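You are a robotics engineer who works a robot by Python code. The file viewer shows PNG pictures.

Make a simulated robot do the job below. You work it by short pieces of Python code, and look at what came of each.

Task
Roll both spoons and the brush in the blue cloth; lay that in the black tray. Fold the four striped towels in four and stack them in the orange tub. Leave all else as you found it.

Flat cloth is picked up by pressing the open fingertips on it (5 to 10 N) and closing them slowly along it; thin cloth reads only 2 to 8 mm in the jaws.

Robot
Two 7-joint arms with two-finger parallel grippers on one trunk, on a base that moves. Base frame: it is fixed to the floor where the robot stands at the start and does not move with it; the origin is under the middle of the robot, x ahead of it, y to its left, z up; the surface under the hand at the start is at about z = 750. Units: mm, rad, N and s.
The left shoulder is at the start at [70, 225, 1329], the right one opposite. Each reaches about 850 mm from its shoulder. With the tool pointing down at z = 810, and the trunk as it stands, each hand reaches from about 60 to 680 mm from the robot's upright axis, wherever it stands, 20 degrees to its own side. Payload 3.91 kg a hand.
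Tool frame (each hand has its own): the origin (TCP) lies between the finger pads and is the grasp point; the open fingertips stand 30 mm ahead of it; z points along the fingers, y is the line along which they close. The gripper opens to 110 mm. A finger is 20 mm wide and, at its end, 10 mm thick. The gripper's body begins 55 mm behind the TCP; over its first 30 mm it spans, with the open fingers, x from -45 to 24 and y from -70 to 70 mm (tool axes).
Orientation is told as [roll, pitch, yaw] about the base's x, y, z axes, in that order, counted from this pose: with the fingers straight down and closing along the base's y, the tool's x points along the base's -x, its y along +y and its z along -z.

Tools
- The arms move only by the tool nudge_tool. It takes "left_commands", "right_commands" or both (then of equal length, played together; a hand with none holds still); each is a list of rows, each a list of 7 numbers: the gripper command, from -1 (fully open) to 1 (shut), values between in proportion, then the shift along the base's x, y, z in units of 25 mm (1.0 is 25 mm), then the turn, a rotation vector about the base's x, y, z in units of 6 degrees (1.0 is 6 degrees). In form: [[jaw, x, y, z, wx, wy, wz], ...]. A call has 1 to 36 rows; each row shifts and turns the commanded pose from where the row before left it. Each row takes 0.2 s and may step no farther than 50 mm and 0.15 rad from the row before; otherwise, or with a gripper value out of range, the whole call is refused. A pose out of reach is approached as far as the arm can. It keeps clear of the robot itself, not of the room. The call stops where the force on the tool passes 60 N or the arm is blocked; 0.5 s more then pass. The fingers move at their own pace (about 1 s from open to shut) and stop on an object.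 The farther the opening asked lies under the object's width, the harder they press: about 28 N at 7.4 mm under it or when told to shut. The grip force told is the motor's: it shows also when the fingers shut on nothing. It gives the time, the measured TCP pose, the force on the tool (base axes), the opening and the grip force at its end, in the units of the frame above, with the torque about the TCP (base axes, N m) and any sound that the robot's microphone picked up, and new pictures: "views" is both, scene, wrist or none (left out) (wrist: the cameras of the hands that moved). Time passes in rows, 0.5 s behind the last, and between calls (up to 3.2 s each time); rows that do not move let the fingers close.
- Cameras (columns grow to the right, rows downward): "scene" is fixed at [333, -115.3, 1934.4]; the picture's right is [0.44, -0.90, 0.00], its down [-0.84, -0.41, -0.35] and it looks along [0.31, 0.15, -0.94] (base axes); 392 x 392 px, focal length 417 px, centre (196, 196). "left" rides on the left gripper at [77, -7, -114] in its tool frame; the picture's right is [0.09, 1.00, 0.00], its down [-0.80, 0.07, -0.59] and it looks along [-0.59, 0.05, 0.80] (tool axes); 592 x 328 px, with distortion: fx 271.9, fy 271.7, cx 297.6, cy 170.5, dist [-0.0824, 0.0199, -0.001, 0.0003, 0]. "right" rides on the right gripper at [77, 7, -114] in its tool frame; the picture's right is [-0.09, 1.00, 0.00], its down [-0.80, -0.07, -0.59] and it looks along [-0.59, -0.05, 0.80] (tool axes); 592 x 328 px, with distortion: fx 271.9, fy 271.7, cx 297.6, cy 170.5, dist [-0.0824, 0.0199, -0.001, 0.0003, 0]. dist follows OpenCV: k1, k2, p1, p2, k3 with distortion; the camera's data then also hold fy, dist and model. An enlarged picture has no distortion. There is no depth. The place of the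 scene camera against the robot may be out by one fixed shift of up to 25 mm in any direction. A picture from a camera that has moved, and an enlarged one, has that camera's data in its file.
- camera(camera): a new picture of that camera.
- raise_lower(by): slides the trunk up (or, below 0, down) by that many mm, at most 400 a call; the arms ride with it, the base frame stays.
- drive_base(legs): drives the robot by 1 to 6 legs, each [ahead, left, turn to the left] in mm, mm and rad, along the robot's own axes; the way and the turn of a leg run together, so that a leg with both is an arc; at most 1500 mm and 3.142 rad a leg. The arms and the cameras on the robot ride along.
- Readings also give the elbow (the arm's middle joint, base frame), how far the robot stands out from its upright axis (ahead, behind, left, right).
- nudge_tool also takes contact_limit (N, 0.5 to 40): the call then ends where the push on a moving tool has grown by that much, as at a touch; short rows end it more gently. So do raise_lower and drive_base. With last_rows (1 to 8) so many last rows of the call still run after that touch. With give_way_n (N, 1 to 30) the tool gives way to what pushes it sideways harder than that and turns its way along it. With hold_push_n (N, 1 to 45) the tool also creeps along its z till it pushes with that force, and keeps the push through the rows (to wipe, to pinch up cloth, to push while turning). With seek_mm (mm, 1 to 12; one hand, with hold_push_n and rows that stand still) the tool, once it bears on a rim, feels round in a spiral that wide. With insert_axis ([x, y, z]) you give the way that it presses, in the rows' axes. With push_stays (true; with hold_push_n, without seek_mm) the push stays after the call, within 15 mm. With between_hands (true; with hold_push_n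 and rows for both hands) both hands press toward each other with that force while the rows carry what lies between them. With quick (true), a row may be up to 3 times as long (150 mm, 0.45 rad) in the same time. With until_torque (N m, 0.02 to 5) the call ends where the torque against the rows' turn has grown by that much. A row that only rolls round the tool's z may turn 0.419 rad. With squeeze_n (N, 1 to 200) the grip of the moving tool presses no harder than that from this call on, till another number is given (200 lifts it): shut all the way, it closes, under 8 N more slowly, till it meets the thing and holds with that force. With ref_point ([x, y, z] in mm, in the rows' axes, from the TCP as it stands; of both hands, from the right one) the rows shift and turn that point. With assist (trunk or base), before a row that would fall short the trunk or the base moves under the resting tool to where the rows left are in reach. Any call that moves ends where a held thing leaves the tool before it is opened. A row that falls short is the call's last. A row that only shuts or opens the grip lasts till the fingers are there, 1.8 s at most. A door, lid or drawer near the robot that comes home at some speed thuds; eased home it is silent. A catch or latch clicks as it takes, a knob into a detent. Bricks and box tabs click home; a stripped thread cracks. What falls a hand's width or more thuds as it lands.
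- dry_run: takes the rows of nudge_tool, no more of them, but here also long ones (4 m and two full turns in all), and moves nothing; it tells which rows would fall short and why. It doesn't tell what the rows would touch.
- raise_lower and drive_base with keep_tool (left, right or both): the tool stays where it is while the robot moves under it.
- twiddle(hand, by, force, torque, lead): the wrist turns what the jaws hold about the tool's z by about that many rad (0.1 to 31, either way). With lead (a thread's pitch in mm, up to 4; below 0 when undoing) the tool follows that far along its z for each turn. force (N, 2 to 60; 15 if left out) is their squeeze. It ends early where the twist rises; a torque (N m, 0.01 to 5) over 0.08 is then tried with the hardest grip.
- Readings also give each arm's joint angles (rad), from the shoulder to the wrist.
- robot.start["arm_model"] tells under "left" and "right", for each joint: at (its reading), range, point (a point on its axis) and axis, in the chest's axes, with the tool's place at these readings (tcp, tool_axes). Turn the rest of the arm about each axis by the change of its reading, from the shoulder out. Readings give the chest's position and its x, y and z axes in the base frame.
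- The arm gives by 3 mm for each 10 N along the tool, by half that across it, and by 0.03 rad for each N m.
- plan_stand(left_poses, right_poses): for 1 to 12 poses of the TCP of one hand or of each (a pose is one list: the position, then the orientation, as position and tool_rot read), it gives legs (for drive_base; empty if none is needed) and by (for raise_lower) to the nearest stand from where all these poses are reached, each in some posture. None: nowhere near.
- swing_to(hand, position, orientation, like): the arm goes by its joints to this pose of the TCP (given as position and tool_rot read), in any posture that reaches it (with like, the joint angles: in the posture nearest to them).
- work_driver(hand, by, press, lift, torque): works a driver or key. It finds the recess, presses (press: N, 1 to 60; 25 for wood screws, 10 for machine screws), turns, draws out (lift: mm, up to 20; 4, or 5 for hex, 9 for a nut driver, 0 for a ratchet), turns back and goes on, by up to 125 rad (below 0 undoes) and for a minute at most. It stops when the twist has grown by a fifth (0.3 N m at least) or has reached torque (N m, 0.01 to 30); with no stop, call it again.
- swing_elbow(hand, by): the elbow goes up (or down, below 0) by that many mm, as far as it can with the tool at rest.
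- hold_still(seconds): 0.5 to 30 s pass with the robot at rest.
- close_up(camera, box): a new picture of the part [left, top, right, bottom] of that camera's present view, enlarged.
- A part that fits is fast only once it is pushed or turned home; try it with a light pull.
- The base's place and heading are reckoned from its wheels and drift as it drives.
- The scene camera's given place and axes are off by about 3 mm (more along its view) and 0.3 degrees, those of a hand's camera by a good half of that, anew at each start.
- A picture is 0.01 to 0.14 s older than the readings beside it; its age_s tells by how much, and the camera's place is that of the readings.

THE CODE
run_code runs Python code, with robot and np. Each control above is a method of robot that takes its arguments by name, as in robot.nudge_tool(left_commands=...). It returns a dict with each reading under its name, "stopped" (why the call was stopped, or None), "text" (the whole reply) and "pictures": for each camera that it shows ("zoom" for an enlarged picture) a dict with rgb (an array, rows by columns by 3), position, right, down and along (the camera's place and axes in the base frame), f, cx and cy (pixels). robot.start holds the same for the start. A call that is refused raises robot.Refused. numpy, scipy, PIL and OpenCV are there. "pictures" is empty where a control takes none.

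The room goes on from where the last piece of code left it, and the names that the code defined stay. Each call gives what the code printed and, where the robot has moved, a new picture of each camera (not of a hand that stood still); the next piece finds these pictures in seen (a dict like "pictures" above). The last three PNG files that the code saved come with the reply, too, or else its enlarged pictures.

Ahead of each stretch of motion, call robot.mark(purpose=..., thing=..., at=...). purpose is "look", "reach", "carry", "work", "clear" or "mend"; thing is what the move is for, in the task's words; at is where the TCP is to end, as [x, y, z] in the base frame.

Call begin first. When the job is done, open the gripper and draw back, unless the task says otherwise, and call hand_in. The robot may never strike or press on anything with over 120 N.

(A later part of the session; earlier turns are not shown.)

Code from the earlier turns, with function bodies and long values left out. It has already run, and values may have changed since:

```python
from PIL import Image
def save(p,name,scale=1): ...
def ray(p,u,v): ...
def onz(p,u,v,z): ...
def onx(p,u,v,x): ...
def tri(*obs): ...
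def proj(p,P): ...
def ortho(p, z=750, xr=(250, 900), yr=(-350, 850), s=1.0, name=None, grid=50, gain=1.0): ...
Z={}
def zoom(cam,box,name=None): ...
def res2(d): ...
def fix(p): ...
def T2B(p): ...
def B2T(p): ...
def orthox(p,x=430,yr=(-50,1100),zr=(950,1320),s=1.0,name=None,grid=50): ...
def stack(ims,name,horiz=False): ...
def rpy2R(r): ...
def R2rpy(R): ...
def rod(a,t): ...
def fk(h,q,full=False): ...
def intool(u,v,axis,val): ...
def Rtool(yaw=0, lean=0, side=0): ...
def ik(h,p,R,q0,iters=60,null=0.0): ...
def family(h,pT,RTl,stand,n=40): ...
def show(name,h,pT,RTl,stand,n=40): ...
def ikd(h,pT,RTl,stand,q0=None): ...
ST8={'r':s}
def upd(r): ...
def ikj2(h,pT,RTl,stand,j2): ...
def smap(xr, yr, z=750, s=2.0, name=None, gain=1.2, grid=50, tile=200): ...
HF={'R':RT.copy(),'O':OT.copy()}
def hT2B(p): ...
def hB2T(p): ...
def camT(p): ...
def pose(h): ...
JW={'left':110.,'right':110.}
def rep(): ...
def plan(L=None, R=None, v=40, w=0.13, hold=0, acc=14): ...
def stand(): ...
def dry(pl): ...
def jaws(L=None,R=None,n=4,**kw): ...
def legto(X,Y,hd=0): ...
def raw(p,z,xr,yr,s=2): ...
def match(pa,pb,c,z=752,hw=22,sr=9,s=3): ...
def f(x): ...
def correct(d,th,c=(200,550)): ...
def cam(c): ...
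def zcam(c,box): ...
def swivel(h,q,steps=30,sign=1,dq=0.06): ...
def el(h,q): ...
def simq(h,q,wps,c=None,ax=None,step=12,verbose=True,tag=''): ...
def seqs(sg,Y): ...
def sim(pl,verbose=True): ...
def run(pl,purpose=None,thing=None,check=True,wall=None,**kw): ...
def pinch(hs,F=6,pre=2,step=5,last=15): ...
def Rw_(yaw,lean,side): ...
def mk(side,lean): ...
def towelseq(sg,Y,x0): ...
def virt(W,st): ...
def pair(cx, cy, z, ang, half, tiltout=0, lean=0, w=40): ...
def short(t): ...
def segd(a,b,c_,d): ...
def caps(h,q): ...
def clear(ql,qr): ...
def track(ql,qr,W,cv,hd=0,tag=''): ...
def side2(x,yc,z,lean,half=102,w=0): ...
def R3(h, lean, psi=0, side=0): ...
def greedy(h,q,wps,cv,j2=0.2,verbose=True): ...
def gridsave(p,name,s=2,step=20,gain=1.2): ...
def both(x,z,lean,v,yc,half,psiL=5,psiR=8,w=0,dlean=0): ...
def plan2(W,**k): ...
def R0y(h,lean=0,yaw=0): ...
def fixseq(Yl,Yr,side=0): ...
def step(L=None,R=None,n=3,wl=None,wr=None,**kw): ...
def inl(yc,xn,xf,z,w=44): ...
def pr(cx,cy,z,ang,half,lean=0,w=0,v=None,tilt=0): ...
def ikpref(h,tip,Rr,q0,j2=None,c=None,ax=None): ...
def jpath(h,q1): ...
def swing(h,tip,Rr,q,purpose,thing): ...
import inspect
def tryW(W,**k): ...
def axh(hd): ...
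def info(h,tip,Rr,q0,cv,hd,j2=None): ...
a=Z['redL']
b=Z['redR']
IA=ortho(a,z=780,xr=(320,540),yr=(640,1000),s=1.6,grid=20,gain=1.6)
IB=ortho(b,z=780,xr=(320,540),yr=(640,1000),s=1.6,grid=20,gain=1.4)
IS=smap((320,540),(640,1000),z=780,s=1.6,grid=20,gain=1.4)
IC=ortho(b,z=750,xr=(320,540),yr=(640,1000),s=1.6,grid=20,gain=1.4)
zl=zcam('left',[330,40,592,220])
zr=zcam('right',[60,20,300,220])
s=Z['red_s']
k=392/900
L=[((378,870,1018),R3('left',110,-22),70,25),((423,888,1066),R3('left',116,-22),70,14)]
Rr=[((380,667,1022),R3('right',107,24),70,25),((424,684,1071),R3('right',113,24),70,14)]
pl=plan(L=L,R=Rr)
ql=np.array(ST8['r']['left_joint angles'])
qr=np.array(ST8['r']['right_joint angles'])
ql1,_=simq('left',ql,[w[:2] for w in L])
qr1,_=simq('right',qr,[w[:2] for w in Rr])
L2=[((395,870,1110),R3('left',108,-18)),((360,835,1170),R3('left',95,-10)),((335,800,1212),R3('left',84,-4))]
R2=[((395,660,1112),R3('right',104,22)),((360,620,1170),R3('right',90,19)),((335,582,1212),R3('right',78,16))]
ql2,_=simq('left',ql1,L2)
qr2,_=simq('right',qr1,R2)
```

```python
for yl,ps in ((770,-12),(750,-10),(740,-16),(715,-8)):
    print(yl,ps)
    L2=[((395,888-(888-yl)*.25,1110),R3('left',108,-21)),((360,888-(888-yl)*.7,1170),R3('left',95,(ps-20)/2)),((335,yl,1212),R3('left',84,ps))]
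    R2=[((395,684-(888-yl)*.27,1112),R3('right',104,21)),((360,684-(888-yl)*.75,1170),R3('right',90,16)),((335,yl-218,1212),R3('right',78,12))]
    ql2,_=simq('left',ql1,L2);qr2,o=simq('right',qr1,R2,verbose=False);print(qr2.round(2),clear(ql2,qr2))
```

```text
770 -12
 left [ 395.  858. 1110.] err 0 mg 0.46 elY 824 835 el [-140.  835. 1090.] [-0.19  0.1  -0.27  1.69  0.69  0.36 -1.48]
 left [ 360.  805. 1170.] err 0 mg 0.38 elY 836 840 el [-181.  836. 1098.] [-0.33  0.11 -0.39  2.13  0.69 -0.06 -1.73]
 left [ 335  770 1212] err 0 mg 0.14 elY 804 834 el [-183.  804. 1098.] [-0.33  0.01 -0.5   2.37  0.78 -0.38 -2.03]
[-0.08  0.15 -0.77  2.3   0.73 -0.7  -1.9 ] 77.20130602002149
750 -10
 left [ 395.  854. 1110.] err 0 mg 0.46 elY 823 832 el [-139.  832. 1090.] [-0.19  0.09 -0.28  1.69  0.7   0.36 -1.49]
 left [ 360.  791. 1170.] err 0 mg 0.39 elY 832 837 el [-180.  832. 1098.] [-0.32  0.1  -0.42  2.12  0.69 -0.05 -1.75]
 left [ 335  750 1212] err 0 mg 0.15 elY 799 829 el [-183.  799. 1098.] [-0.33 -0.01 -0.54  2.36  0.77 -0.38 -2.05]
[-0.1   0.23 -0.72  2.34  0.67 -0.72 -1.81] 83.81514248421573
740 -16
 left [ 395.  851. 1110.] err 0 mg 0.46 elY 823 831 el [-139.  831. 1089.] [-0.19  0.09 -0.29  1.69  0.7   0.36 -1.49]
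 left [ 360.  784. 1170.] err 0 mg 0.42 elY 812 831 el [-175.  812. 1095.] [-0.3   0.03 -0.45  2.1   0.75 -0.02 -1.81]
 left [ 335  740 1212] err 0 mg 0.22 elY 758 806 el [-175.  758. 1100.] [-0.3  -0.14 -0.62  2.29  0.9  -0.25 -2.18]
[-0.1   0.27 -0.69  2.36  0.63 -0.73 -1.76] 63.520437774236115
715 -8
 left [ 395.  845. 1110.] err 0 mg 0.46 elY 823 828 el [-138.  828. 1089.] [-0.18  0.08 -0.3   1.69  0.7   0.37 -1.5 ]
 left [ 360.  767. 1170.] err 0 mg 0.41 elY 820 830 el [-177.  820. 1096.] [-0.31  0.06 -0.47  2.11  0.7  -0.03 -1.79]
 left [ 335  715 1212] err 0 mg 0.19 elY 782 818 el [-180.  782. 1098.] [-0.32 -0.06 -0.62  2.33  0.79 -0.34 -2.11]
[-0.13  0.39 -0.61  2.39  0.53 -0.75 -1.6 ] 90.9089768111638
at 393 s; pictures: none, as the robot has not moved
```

```python
r=run(pl,'reach','red striped towel',wall=860);rep()
a=cam('left');b=cam('right')
Image.fromarray(np.vstack([a['rgb'],b['rgb']])).resize((1184,1312)).save('b.png')
```

```text
t 397.0 stopped None chestT [-168.  585. 1387.]
left tip [ 423.6  886.8 1065.9] z [0.83 0.34 0.44] F [2.5, 2.0, -2.5] w 70.0 g 0.1 el [ -88.  821. 1087.] q [-0.03  0.05 -0.18  1.31  0.7   0.67 -1.32]
right tip [ 424.5  682.1 1070.4] z [0.84 0.37 0.39] F [-4.6, -1.9, -0.9] w 70.0 g 0.0 el [ -30.  395. 1098.] q [ 0.2  -0.08 -0.8   1.09  0.47  0.62 -1.34]
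at 397 s; pictures: scene, right, left, b.png
```

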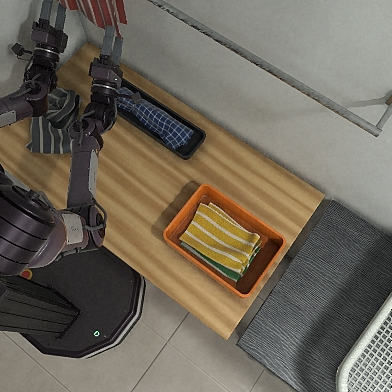

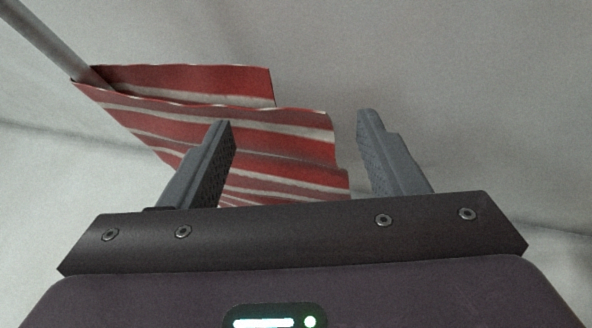

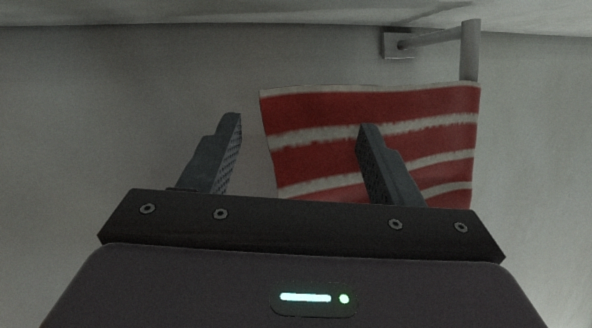

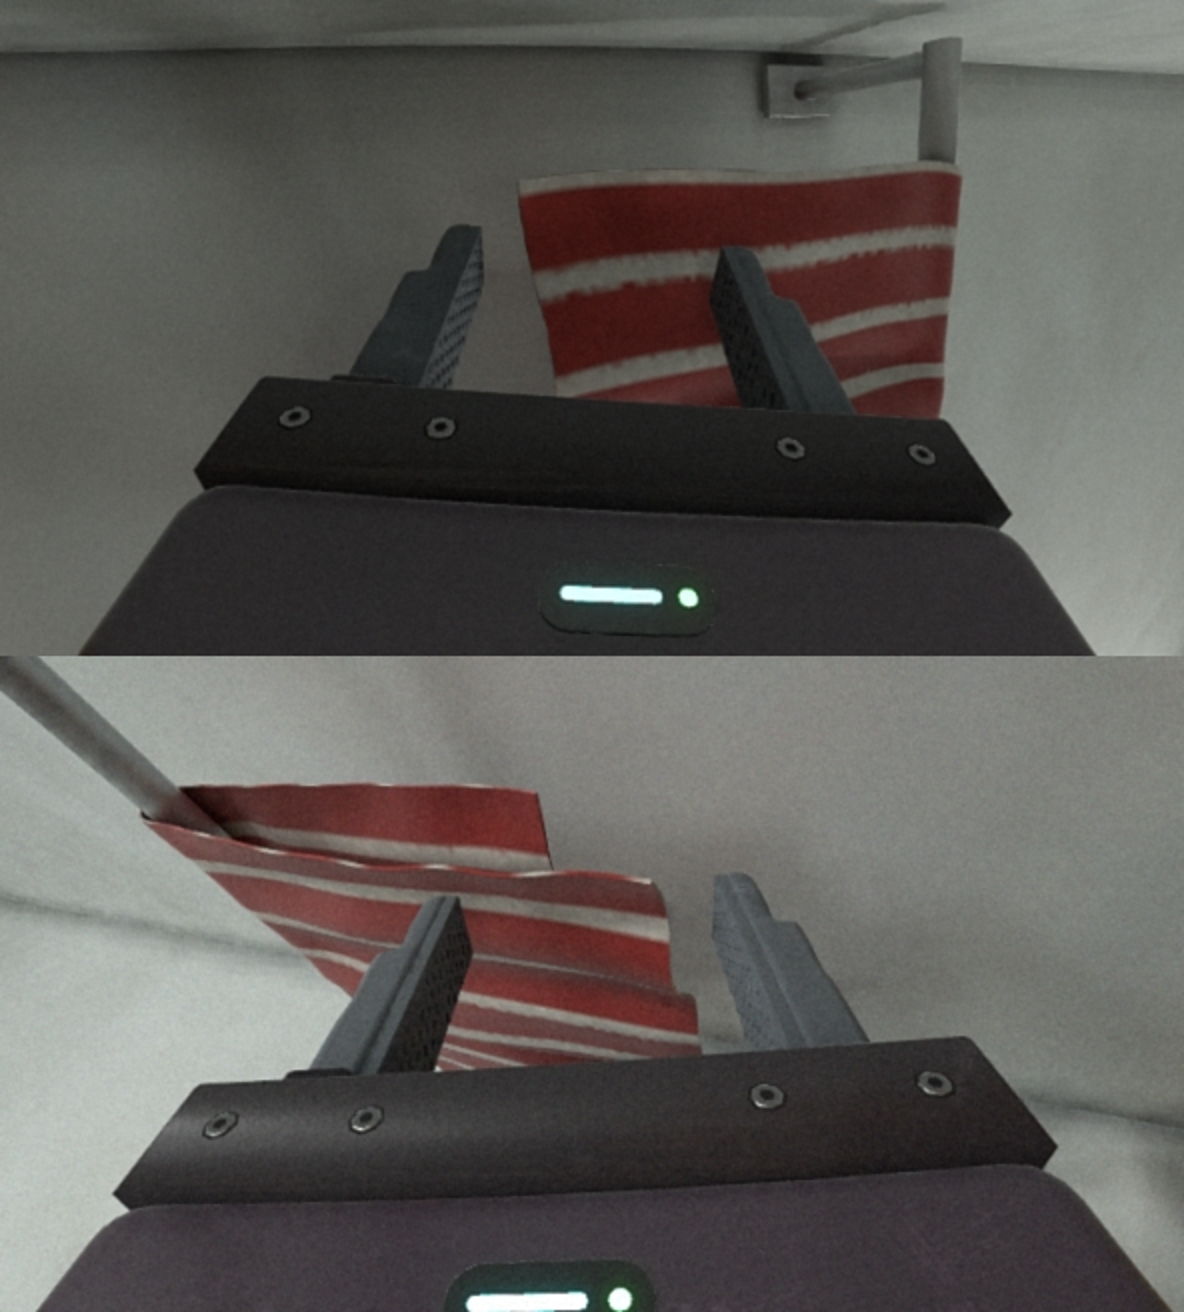

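```python
for h,p,u,v,z0,uu,vv in(('left',a,519/2,179/2,zl,193,45),('left',a,538/2,285/2,zl,181,108),('right',b,652/2,(882-656)/2,zr,296.5,52),('right',b,667/2,(928-656)/2,zr,314,90)):
    X,e=tri((p,u,v),(z0,uu,vv));t,Rr_=pose(h);print(h,X,e,'tool',(Rr_.T@(X-t)).round(1))
```

```text
left [ 423.2  912.2 1042.9] [0.8, 0.8] tool [ 23.6 -24.7  -1.9]
left [ 425.7  882.1 1045.4] [1.2, 1.2] tool [ -5.3 -18.4  -8.8]
right [ 424.8  662.5 1047.9] [1.5, 1.5] tool [ 18.1  17.7 -15.8]
right [ 427.6  685.9 1047.6] [1.2, 1.2] tool [-2.2 22.7 -4.9]
at 397 s; pictures: none, as the robot has not moved
```

```python
dd=(HF['R']@np.array([5,1.5,0])/25/2).tolist()
rows=[[1-68/55,*dd,0,0,0],[1-64/55,*dd,0,0,0]]+[[float(1-x/55),0,0,0,0,0,0] for x in [55,40,25,0,0,0]]
r=upd(robot.nudge_tool(left_commands=rows,right_commands=rows));JW['left']=JW['right']=0;rep()
a=cam('left');b=cam('right')
Image.fromarray(np.vstack([a['rgb'],b['rgb']])).resize((1184,1312)).save('b.png')
```

```text
t 400.3 stopped None chestT [-168.  585. 1387.]
left tip [ 428.   888.1 1065.5] z [0.83 0.33 0.44] F [1.6, 1.2, -2.3] w 1.6 g 28.2 el [ -84.  821. 1087.] q [-0.01  0.05 -0.18  1.29  0.7   0.67 -1.32]
right tip [ 429.3  683.2 1070.7] z [0.84 0.37 0.39] F [-3.8, -1.2, 0.0] w 10.0 g 26.6 el [ -26.  398. 1100.] q [ 0.22 -0.09 -0.79  1.08  0.47  0.63 -1.34]
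at 401 s; pictures: scene, right, left, b.png
```

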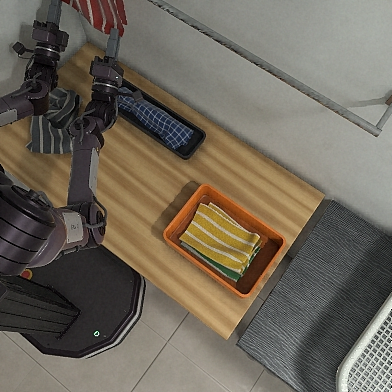

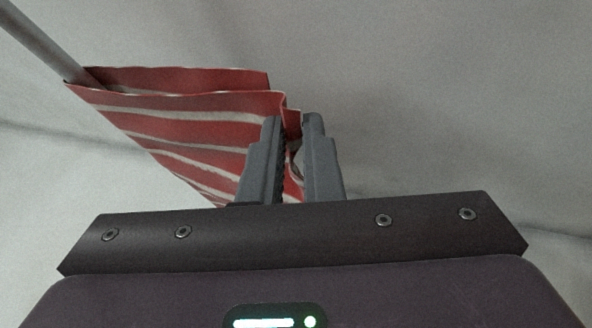

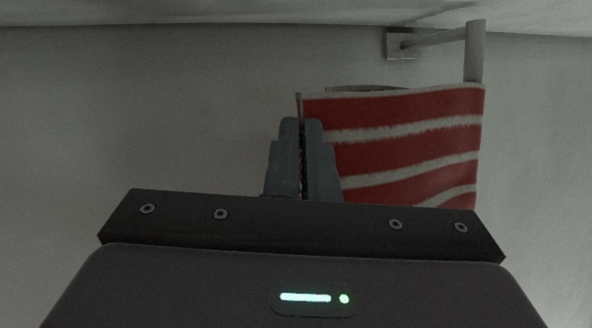

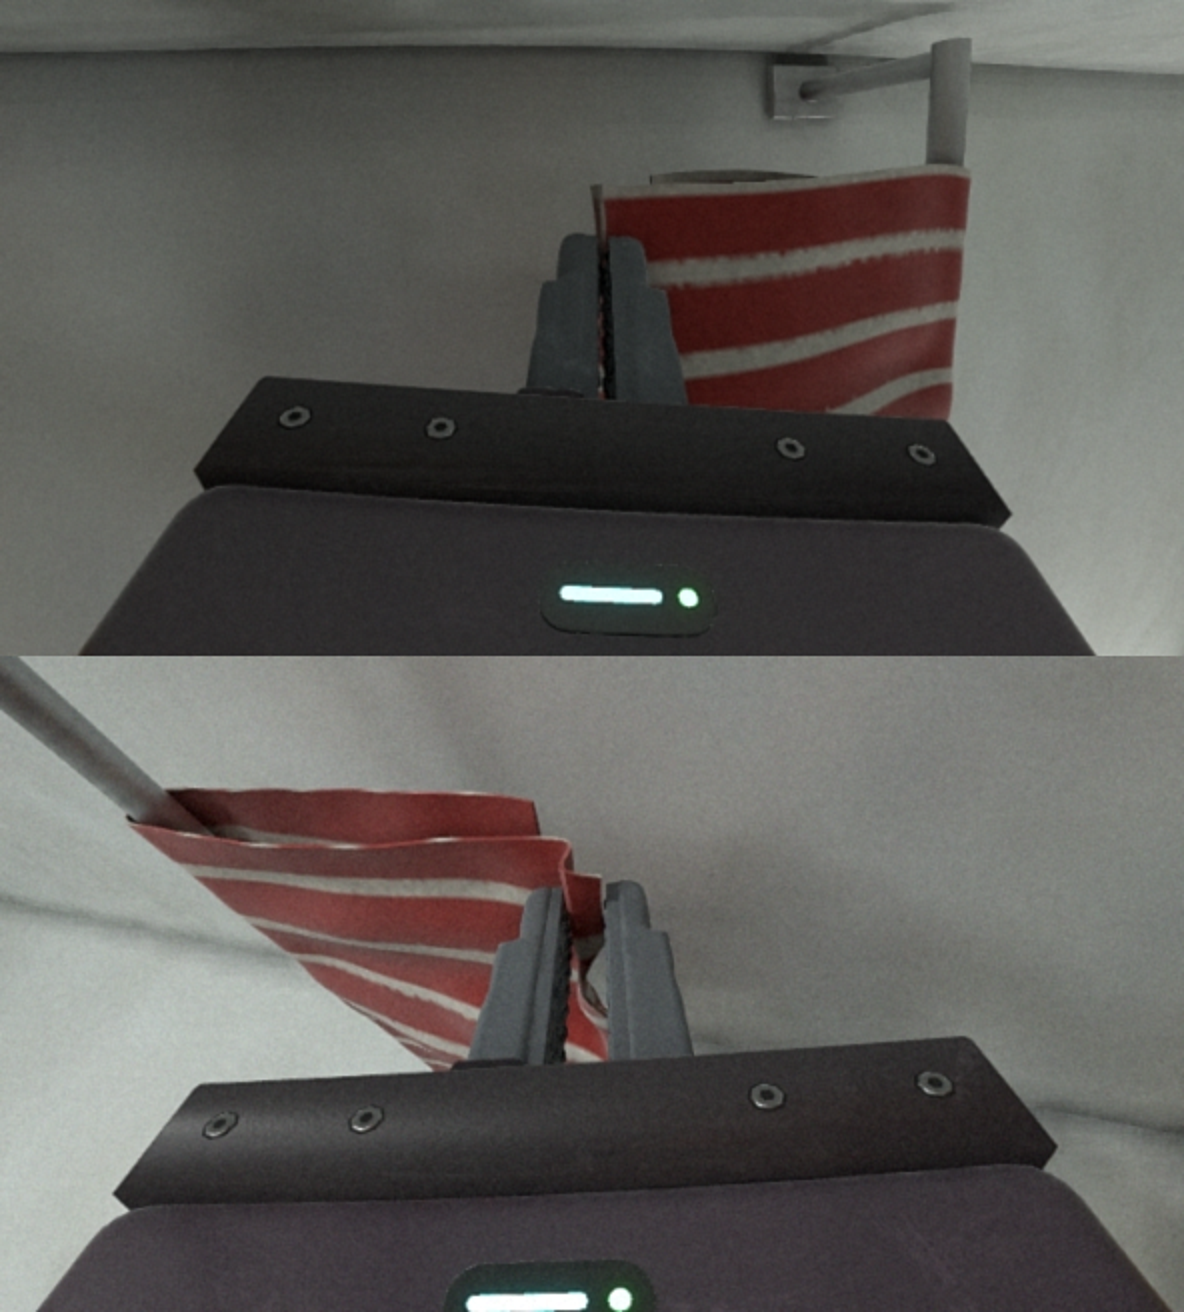

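```python
z=zcam('right',[220,75,370,205]);Image.fromarray(np.clip(z['rgb']*1.3,0,255).astype(np.uint8)).resize((1184,656),Image.LANCZOS).save('a.png')
z=zcam('left',[230,75,380,205]);Image.fromarray(np.clip(z['rgb']*1.9,0,255).astype(np.uint8)).resize((1184,656),Image.LANCZOS).save('b.png')
p=zcam('scene',[60,0,130,70]);Image.fromarray(p['rgb']).resize((900,900),Image.LANCZOS).save('c.png')
```

```text
at 401 s; pictures: a.png, b.png, c.png
```

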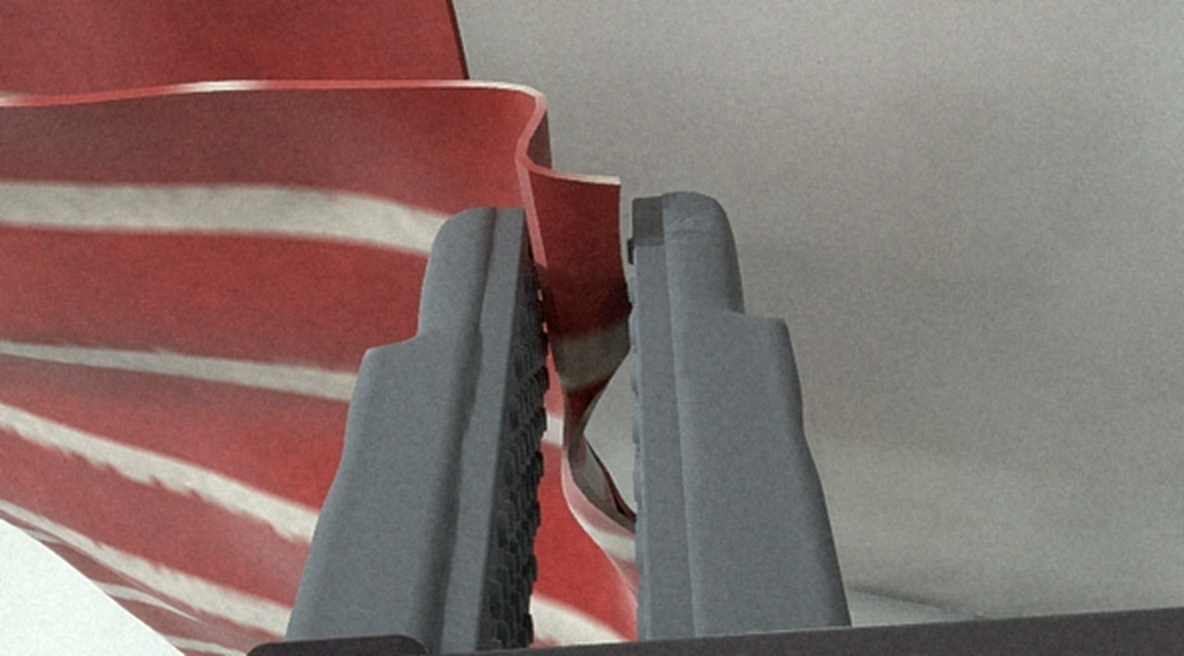

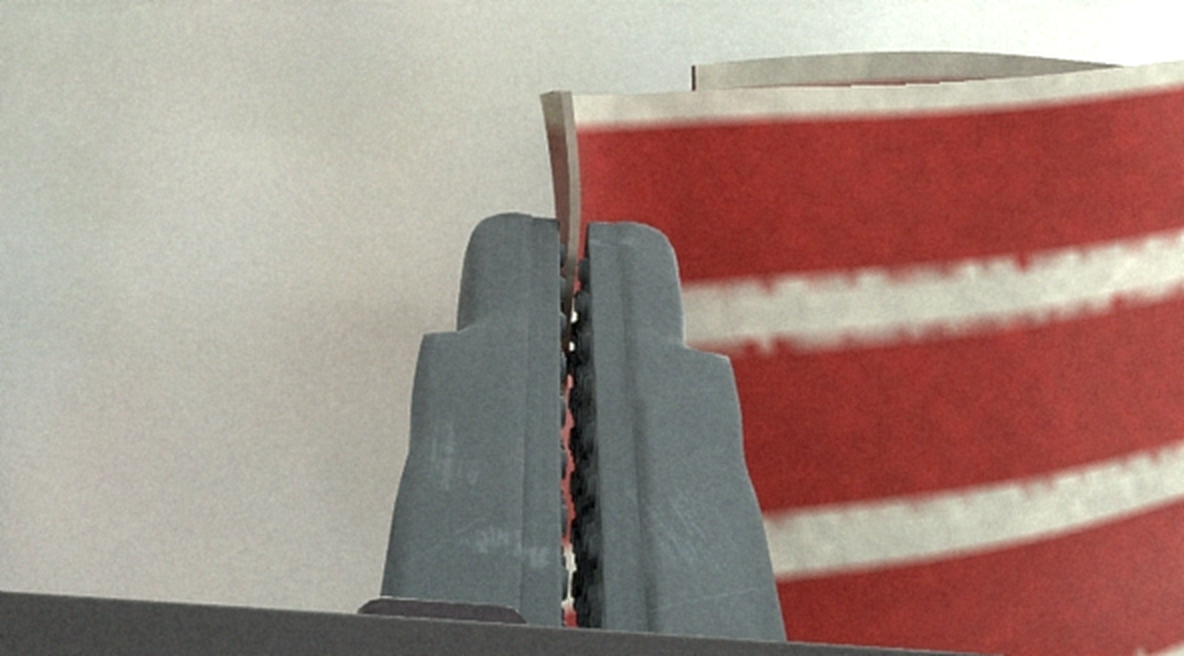

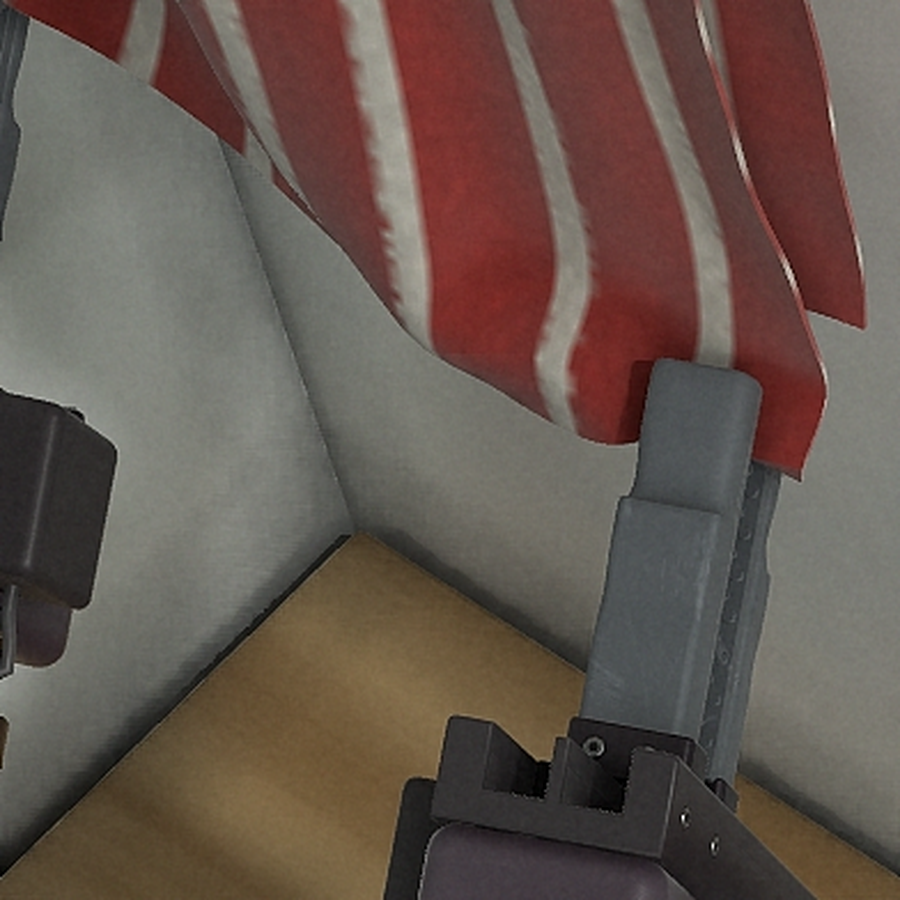

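```python
robot.mark(purpose='mend',thing='red striped towel',at=hT2B([408,673,1054]).round().tolist())
dd=(HF['R']@np.array([4,1.5,-5])/25/2).tolist()
rows=[[1-26/55,0,0,0,0,0,0]]*2+[[1-26/55,*dd,0,0,0]]*2+[[1-26/55,0,0,0,0,0,0]]+[[float(1-x/55),0,0,0,0,0,0] for x in [15,0,0,0]]
r=upd(robot.nudge_tool(right_commands=rows));JW['right']=0;rep()
z=zcam('right',[220,75,370,205]);Image.fromarray(np.clip(z['rgb']*1.3,0,255).astype(np.uint8)).resize((1184,656),Image.LANCZOS).save('a.png')
```

```text
t 408.0 stopped None chestT [-168.  585. 1387.]
left tip [ 428.   888.1 1065.4] z [0.83 0.33 0.44] F [1.6, 1.2, -2.3] w 1.6 g 28.0 el [ -84.  821. 1087.] q [-0.01  0.05 -0.18  1.29  0.7   0.67 -1.32]
right tip [ 433.3  684.8 1065.7] z [0.84 0.37 0.39] F [-5.1, -1.3, 1.0] w 10.8 g 24.6 el [ -22.  403. 1102.] q [ 0.23 -0.1  -0.78  1.03  0.46  0.65 -1.33]
at 408 s; pictures: scene, right, a.png
```

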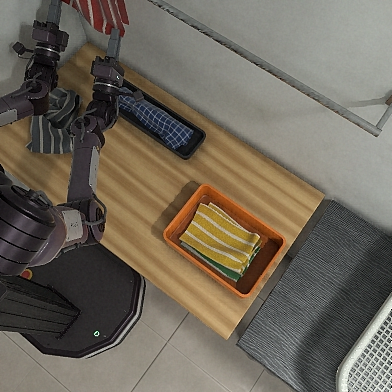

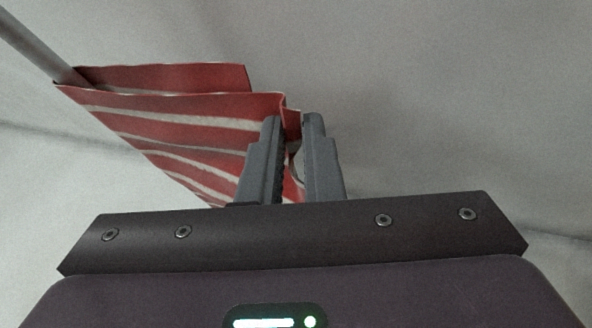

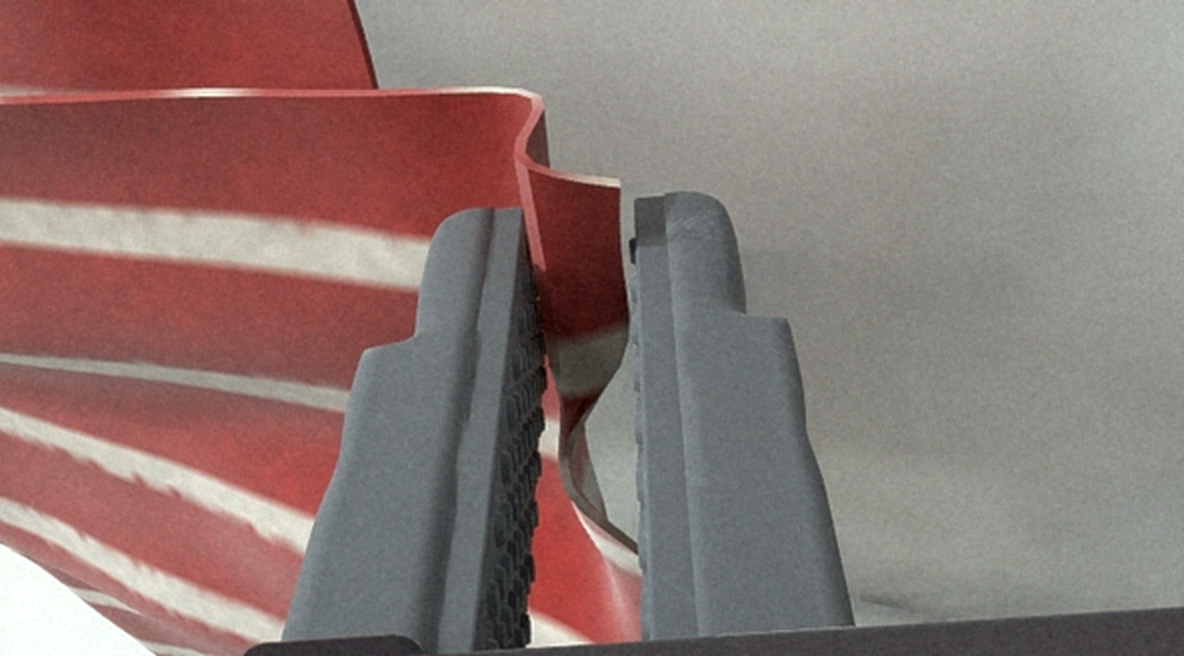

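```python
for ln,ps in((126,28),(126,32),(130,32)):
    pl=plan(R=[((433,685,1065.5),R3('right',114,24),44,3),((433,685,1067),R3('right',ln,ps),44,14)])
    sim(pl);print(dry(pl))
```

```text
right rows 8 maxerr 0.4 margin 0.15 elbowY 406.0 445.0 elbowZmin 1103.0 qend [ 0.39 -0.25 -0.65  0.6   0.42  1.11 -1.27]
every row is in reach
right rows 8 maxerr 0.1 margin 0.19 elbowY 406.0 434.0 elbowZmin 1103.0 qend [ 0.4  -0.21 -0.68  0.61  0.38  1.11 -1.23]
every row is in reach
right rows 10 maxerr 0.4 margin 0.1 elbowY 406.0 458.0 elbowZmin 1103.0 qend [ 0.5  -0.3  -0.58  0.38  0.33  1.3  -1.27]
every row is in reach
at 408 s; pictures: scene
```

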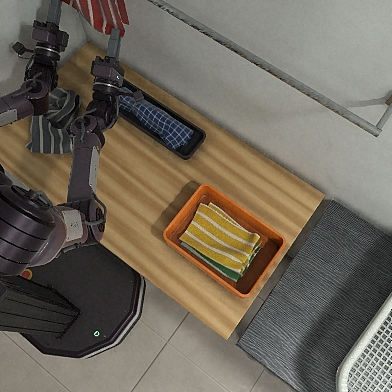

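```python
jaws(R=44,n=2)
pl=plan(R=[((433,685,1067),R3('right',124,28),44,14)],hold=1)
r=run(pl,'mend','red striped towel')
z=zcam('right',[200,65,390,205]);I1=np.clip(z['rgb']*1.3,0,255).astype(np.uint8)
jaws(R=[34,24,14,0,0,0]);rep()
z=zcam('right',[200,65,390,205]);I2=np.clip(z['rgb']*1.3,0,255).astype(np.uint8)
Image.fromarray(np.vstack([I1,I2])).resize((1184,1312),Image.LANCZOS).save('a.png')
```

```text
t 413.5 stopped None chestT [-168.  585. 1387.]
left tip [ 428.   888.1 1065.4] z [0.83 0.33 0.44] F [1.5, 1.2, -2.4] w 1.6 g 27.5 el [ -84.  821. 1087.] q [-0.01  0.05 -0.18  1.29  0.7   0.67 -1.32]
right tip [ 433.1  684.6 1066.2] z [0.81 0.39 0.45] F [-4.5, -2.3, -0.1] w 9.6 g 25.8 el [ -14.  408. 1105.] q [ 0.26 -0.12 -0.77  0.95  0.46  0.76 -1.31]
at 414 s; pictures: scene, right, a.png
```

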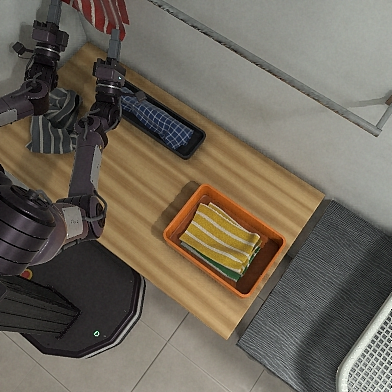

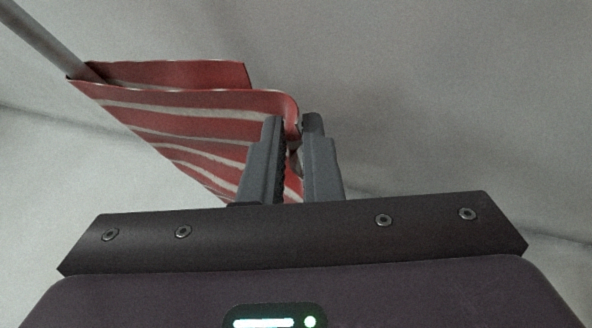

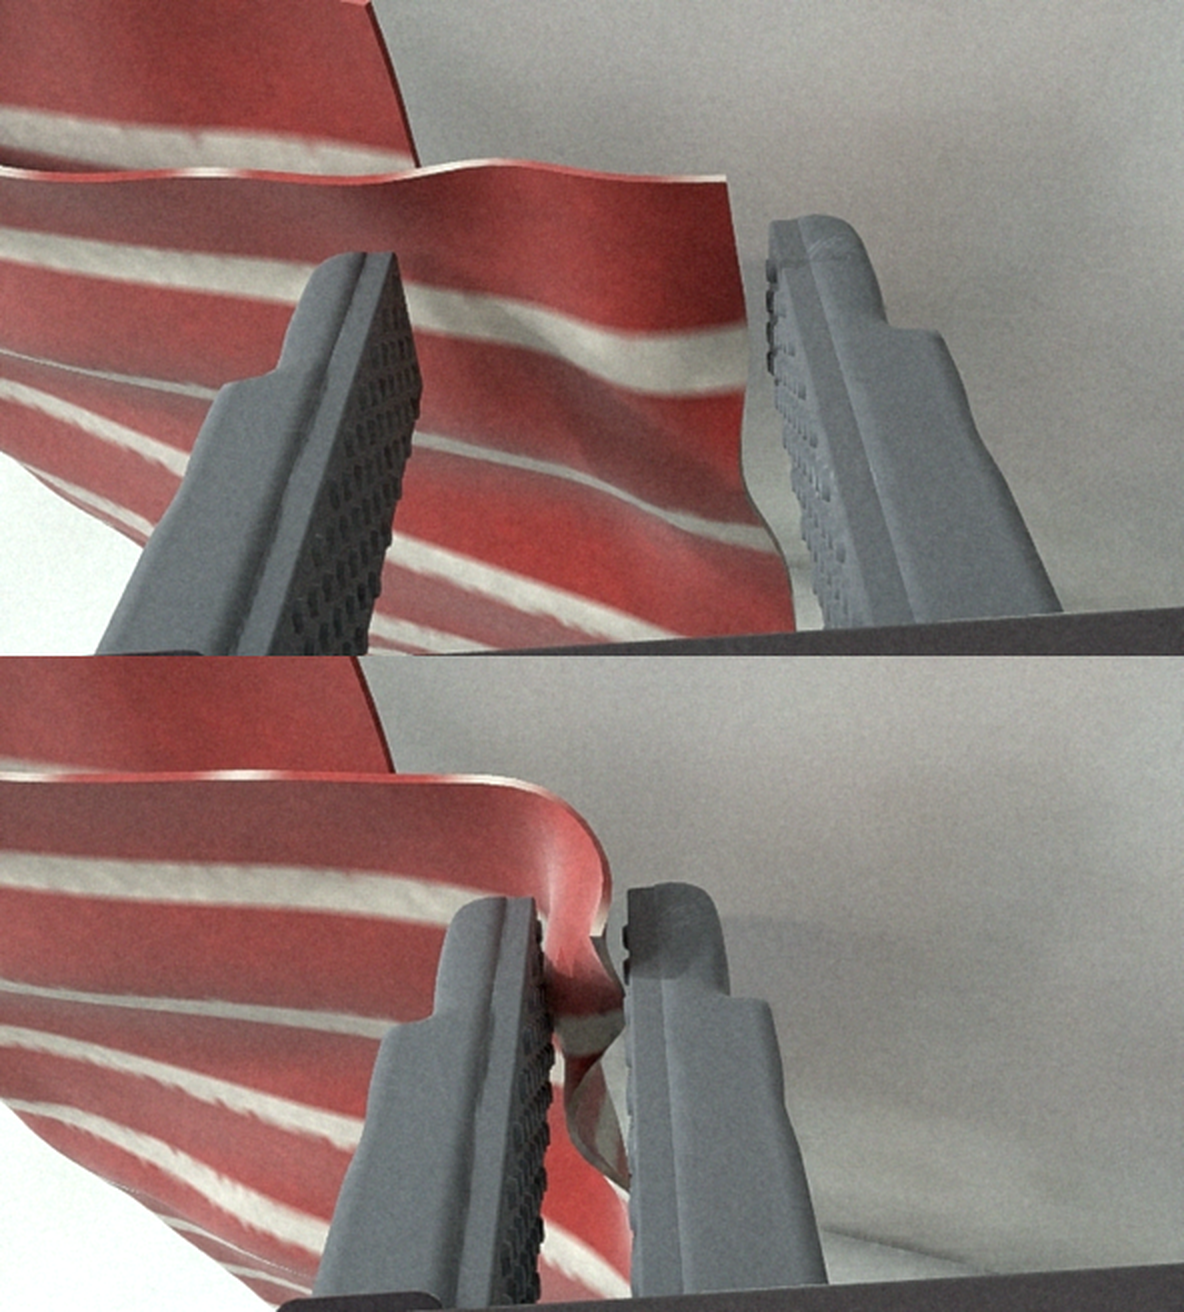

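```python
src=inspect.getsource(run).replace("'thud','leant')","'thud','leant','out of reach')");exec(src)
L2=[((398,856,1110),R3('left',108,-21),0,20),((360,791,1170),R3('left',95,-15),0,28),((335,750,1212),R3('left',84,-10),0,28)]
R2=[((398,651,1112),R3('right',105,23),0,20),((360,583,1170),R3('right',90,16),0,28),((335,540,1212),R3('right',78,12),0,28)]
pl=plan(L=L2,R=R2);print(sim(pl));print(dry(pl))
r=run(pl,'carry','red striped towel',wall=860);rep()
a=cam('left');b=cam('right')
Image.fromarray(np.vstack([a['rgb'],b['rgb']])).resize((1184,1312)).save('b.png')
```

```text
left rows 11 maxerr 0.1 margin 0.15 elbowY 801.0 840.0 elbowZmin 1087.0 qend [-0.33  0.   -0.55  2.37  0.78 -0.37 -2.05]
right rows 11 maxerr 0.1 margin 0.18 elbowY 295.0 411.0 elbowZmin 1091.0 qend [-0.08  0.22 -0.76  2.33  0.72 -0.71 -1.85]
{'left': (np.float64(0.06726797183662478), np.float64(840.1520638660663), np.float64(832.7541147744221)), 'right': (np.float64(0.11391251968531768), np.float64(411.4523310202682), np.float64(620.9135956719336))}
every row is in reach
t 417.7 stopped None chestT [-169.  584. 1387.]
left tip [ 335.5  749.9 1212.9] z [ 0.98  0.17 -0.11] F [1.2, 1.6, -2.8] w 1.6 g 27.7 el [-130.  875. 1096.] q [-0.15  0.26 -0.72  2.36  1.07 -0.45 -1.95]
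right tip [ 335.1  540.7 1212.8] z [ 0.96  0.2  -0.2 ] F [-2.6, -1.1, -0.8] w 8.4 g 21.8 el [-111.  304. 1092.] q [-0.07  0.23 -0.78  2.34  0.75 -0.71 -1.85]
at 418 s; pictures: scene, right, left, b.png
```

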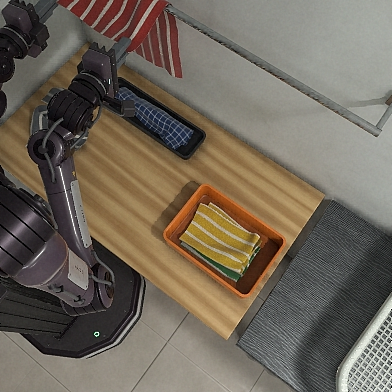

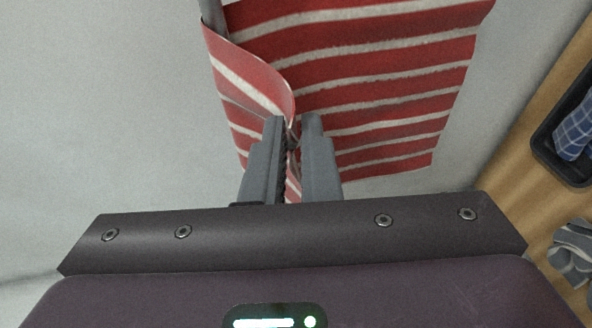

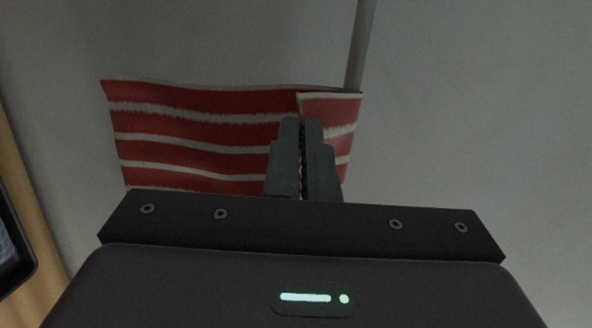

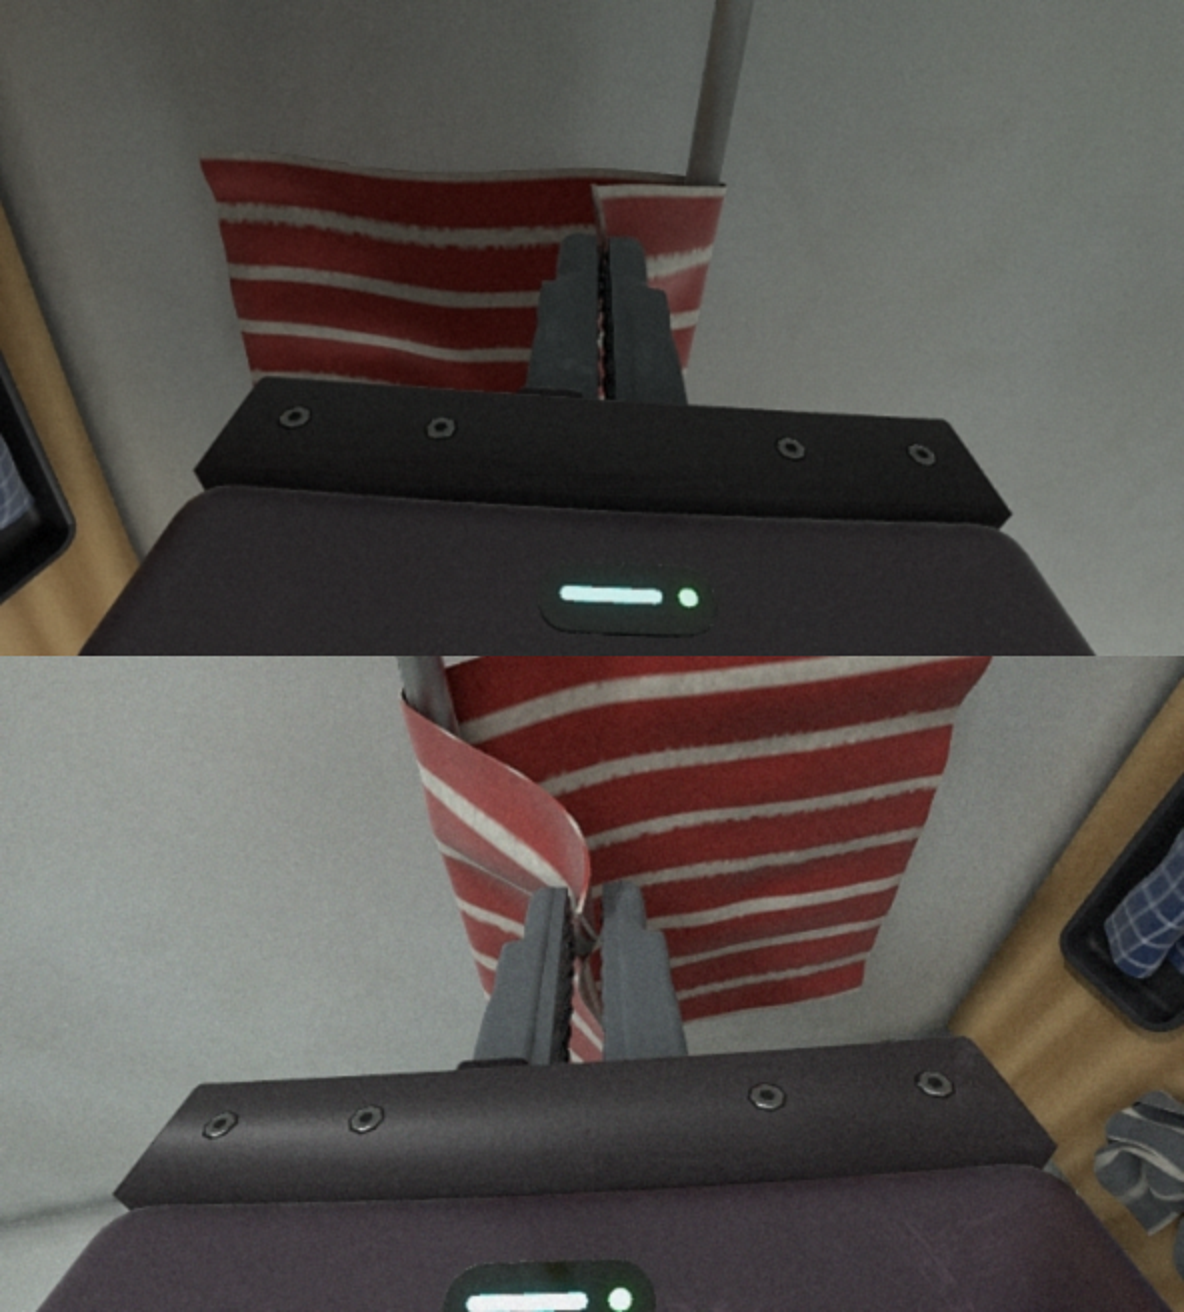

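```python
leg=legto(-402,478);print(leg)
robot.mark(purpose='carry',thing='red striped towel',at=hT2B([75,430,1218]).round().tolist())
r=upd(robot.drive_base(legs=[leg]));rep();print(r['stands out'])
a=cam('left');b=cam('right')
Image.fromarray(np.vstack([a['rgb'],b['rgb']])).resize((1184,1312)).save('b.png')
```

```text
[-231.21567769593295, -104.96731761309887, 0.006759111532618045]
t 421.9 stopped None chestT [-406.  479. 1386.]
left tip [  97.7  648.8 1212.9] z [ 0.98  0.18 -0.1 ] F [1.6, 1.6, -2.1] w 1.6 g 28.0 el [-347.  793. 1099.] q [-0.08  0.35 -0.79  2.35  1.17 -0.49 -1.92]
right tip [  98.5  439.5 1212.6] z [ 0.96  0.21 -0.2 ] F [-2.4, -2.2, -0.1] w 8.4 g 21.5 el [-323.  179. 1096.] q [ 0.01  0.3  -0.86  2.33  0.83 -0.74 -1.81]
[510.0, 260.0, 390.0, 380.0]
at 423 s; pictures: scene, right, left, b.png
```

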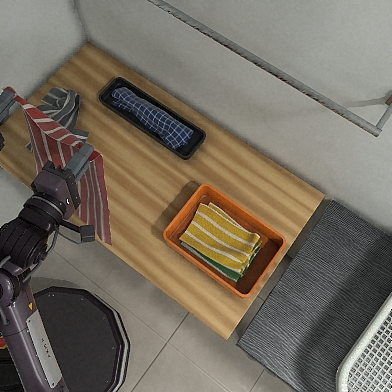

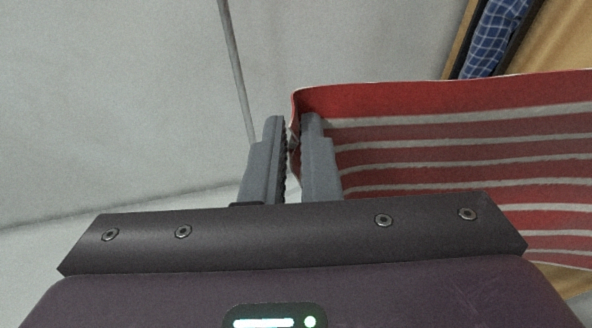

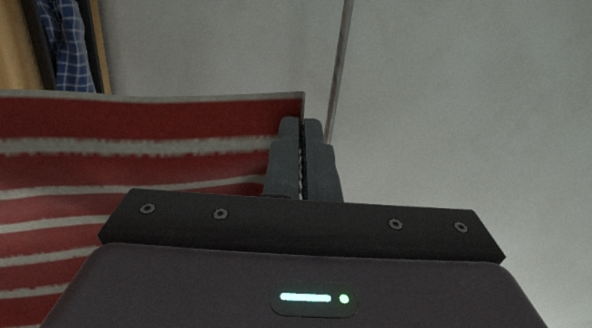

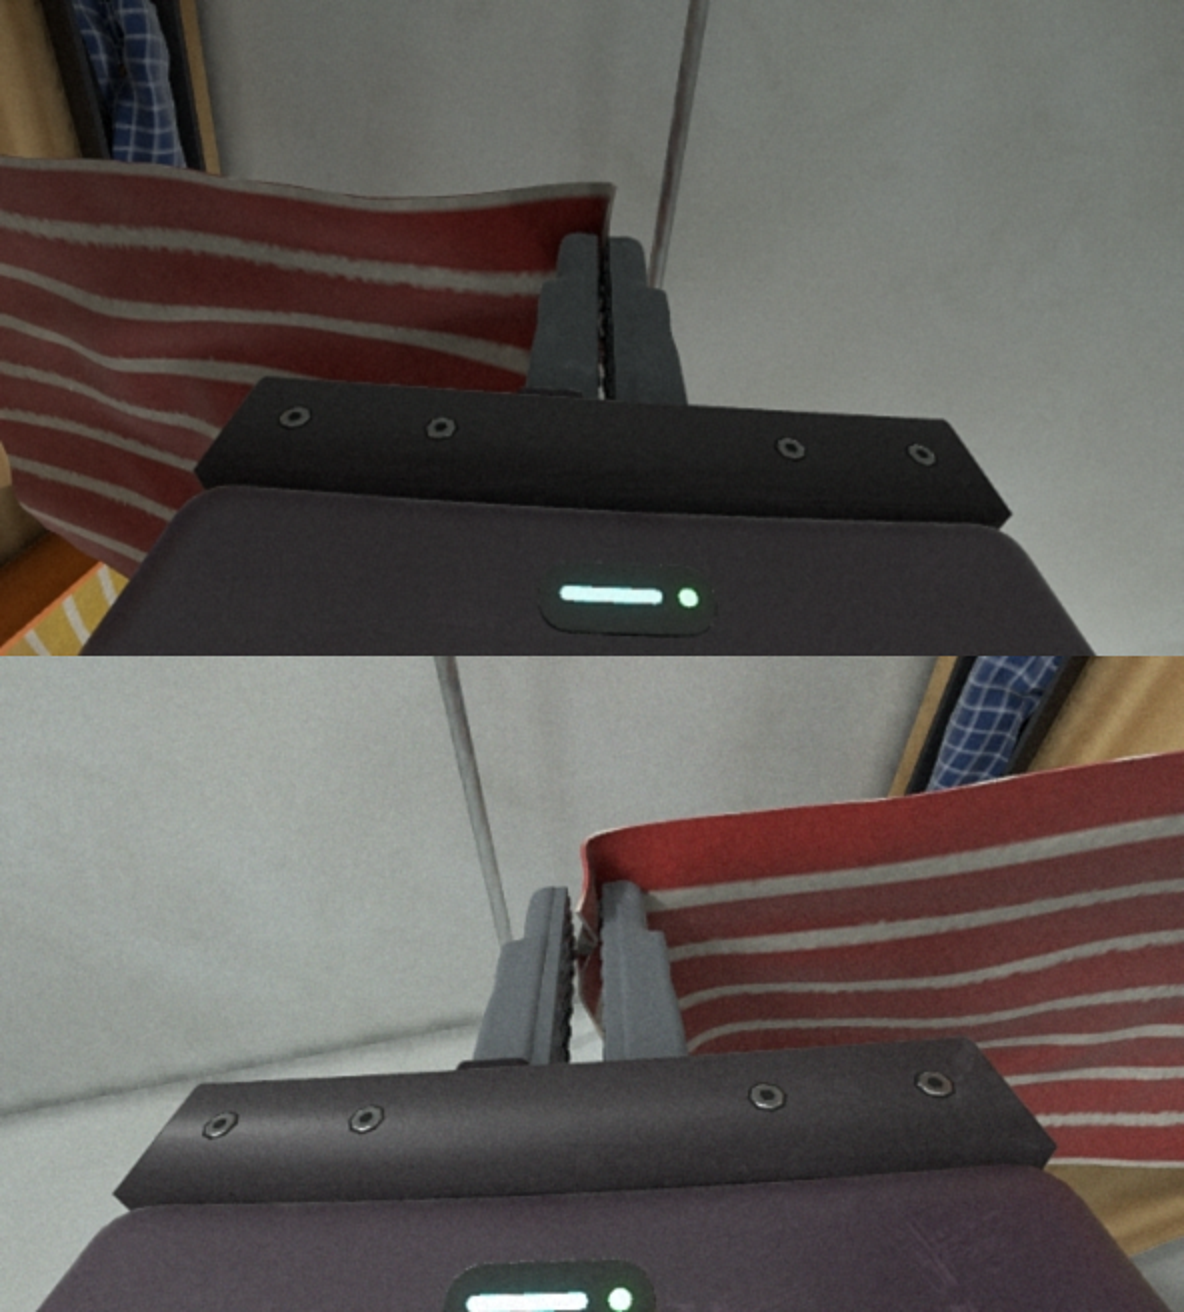

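```python
W=[both(84,1152,79,14,490,105,psiL=-4,psiR=8)]
pl=plan2(W);print(sim(pl));print(dry(pl))
r=run(pl,'work','red striped towel');rep()
r=upd(robot.hold_still(seconds=1.0))
p=zcam('scene',[0,90,190,280]);Z['hs']=p;gridsave(p,'a.png',s=2.5)
a=cam('left');b=cam('right')
Image.fromarray(np.vstack([a['rgb'],b['rgb']])).resize((1184,1312)).save('b.png')
```

```text
left rows 7 maxerr 0.2 margin 0.17 elbowY 792.0 792.0 elbowZmin 1099.0 qend [-0.12  0.35 -0.88  2.25  1.09 -0.47 -1.81]
right rows 7 maxerr 0.4 margin 0.19 elbowY 121.0 178.0 elbowZmin 1097.0 qend [-0.16  0.51 -0.79  2.3   0.77 -0.53 -1.57]
{'left': (np.float64(0.23093875673632042), np.float64(792.3154563461856), np.float64(618.9537507423499)), 'right': (np.float64(0.39984768800441156), np.float64(178.2001996367187), np.float64(404.96711146257985))}
every row is in reach
t 428.5 stopped None chestT [-405.  479. 1386.]
left tip [  84.   595.  1151.4] z [ 0.98  0.07 -0.19] F [1.2, 0.6, -2.3] w 1.6 g 27.8 el [-364.  792. 1100.] q [-0.14  0.35 -0.88  2.26  1.09 -0.45 -1.82]
right tip [  84.2  384.9 1151.8] z [ 0.97  0.14 -0.2 ] F [-2.1, -1.3, 1.1] w 8.4 g 21.5 el [-369.  120. 1119.] q [-0.17  0.51 -0.79  2.32  0.79 -0.53 -1.59]
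at 430 s; pictures: scene, right, left, a.png, b.png
```

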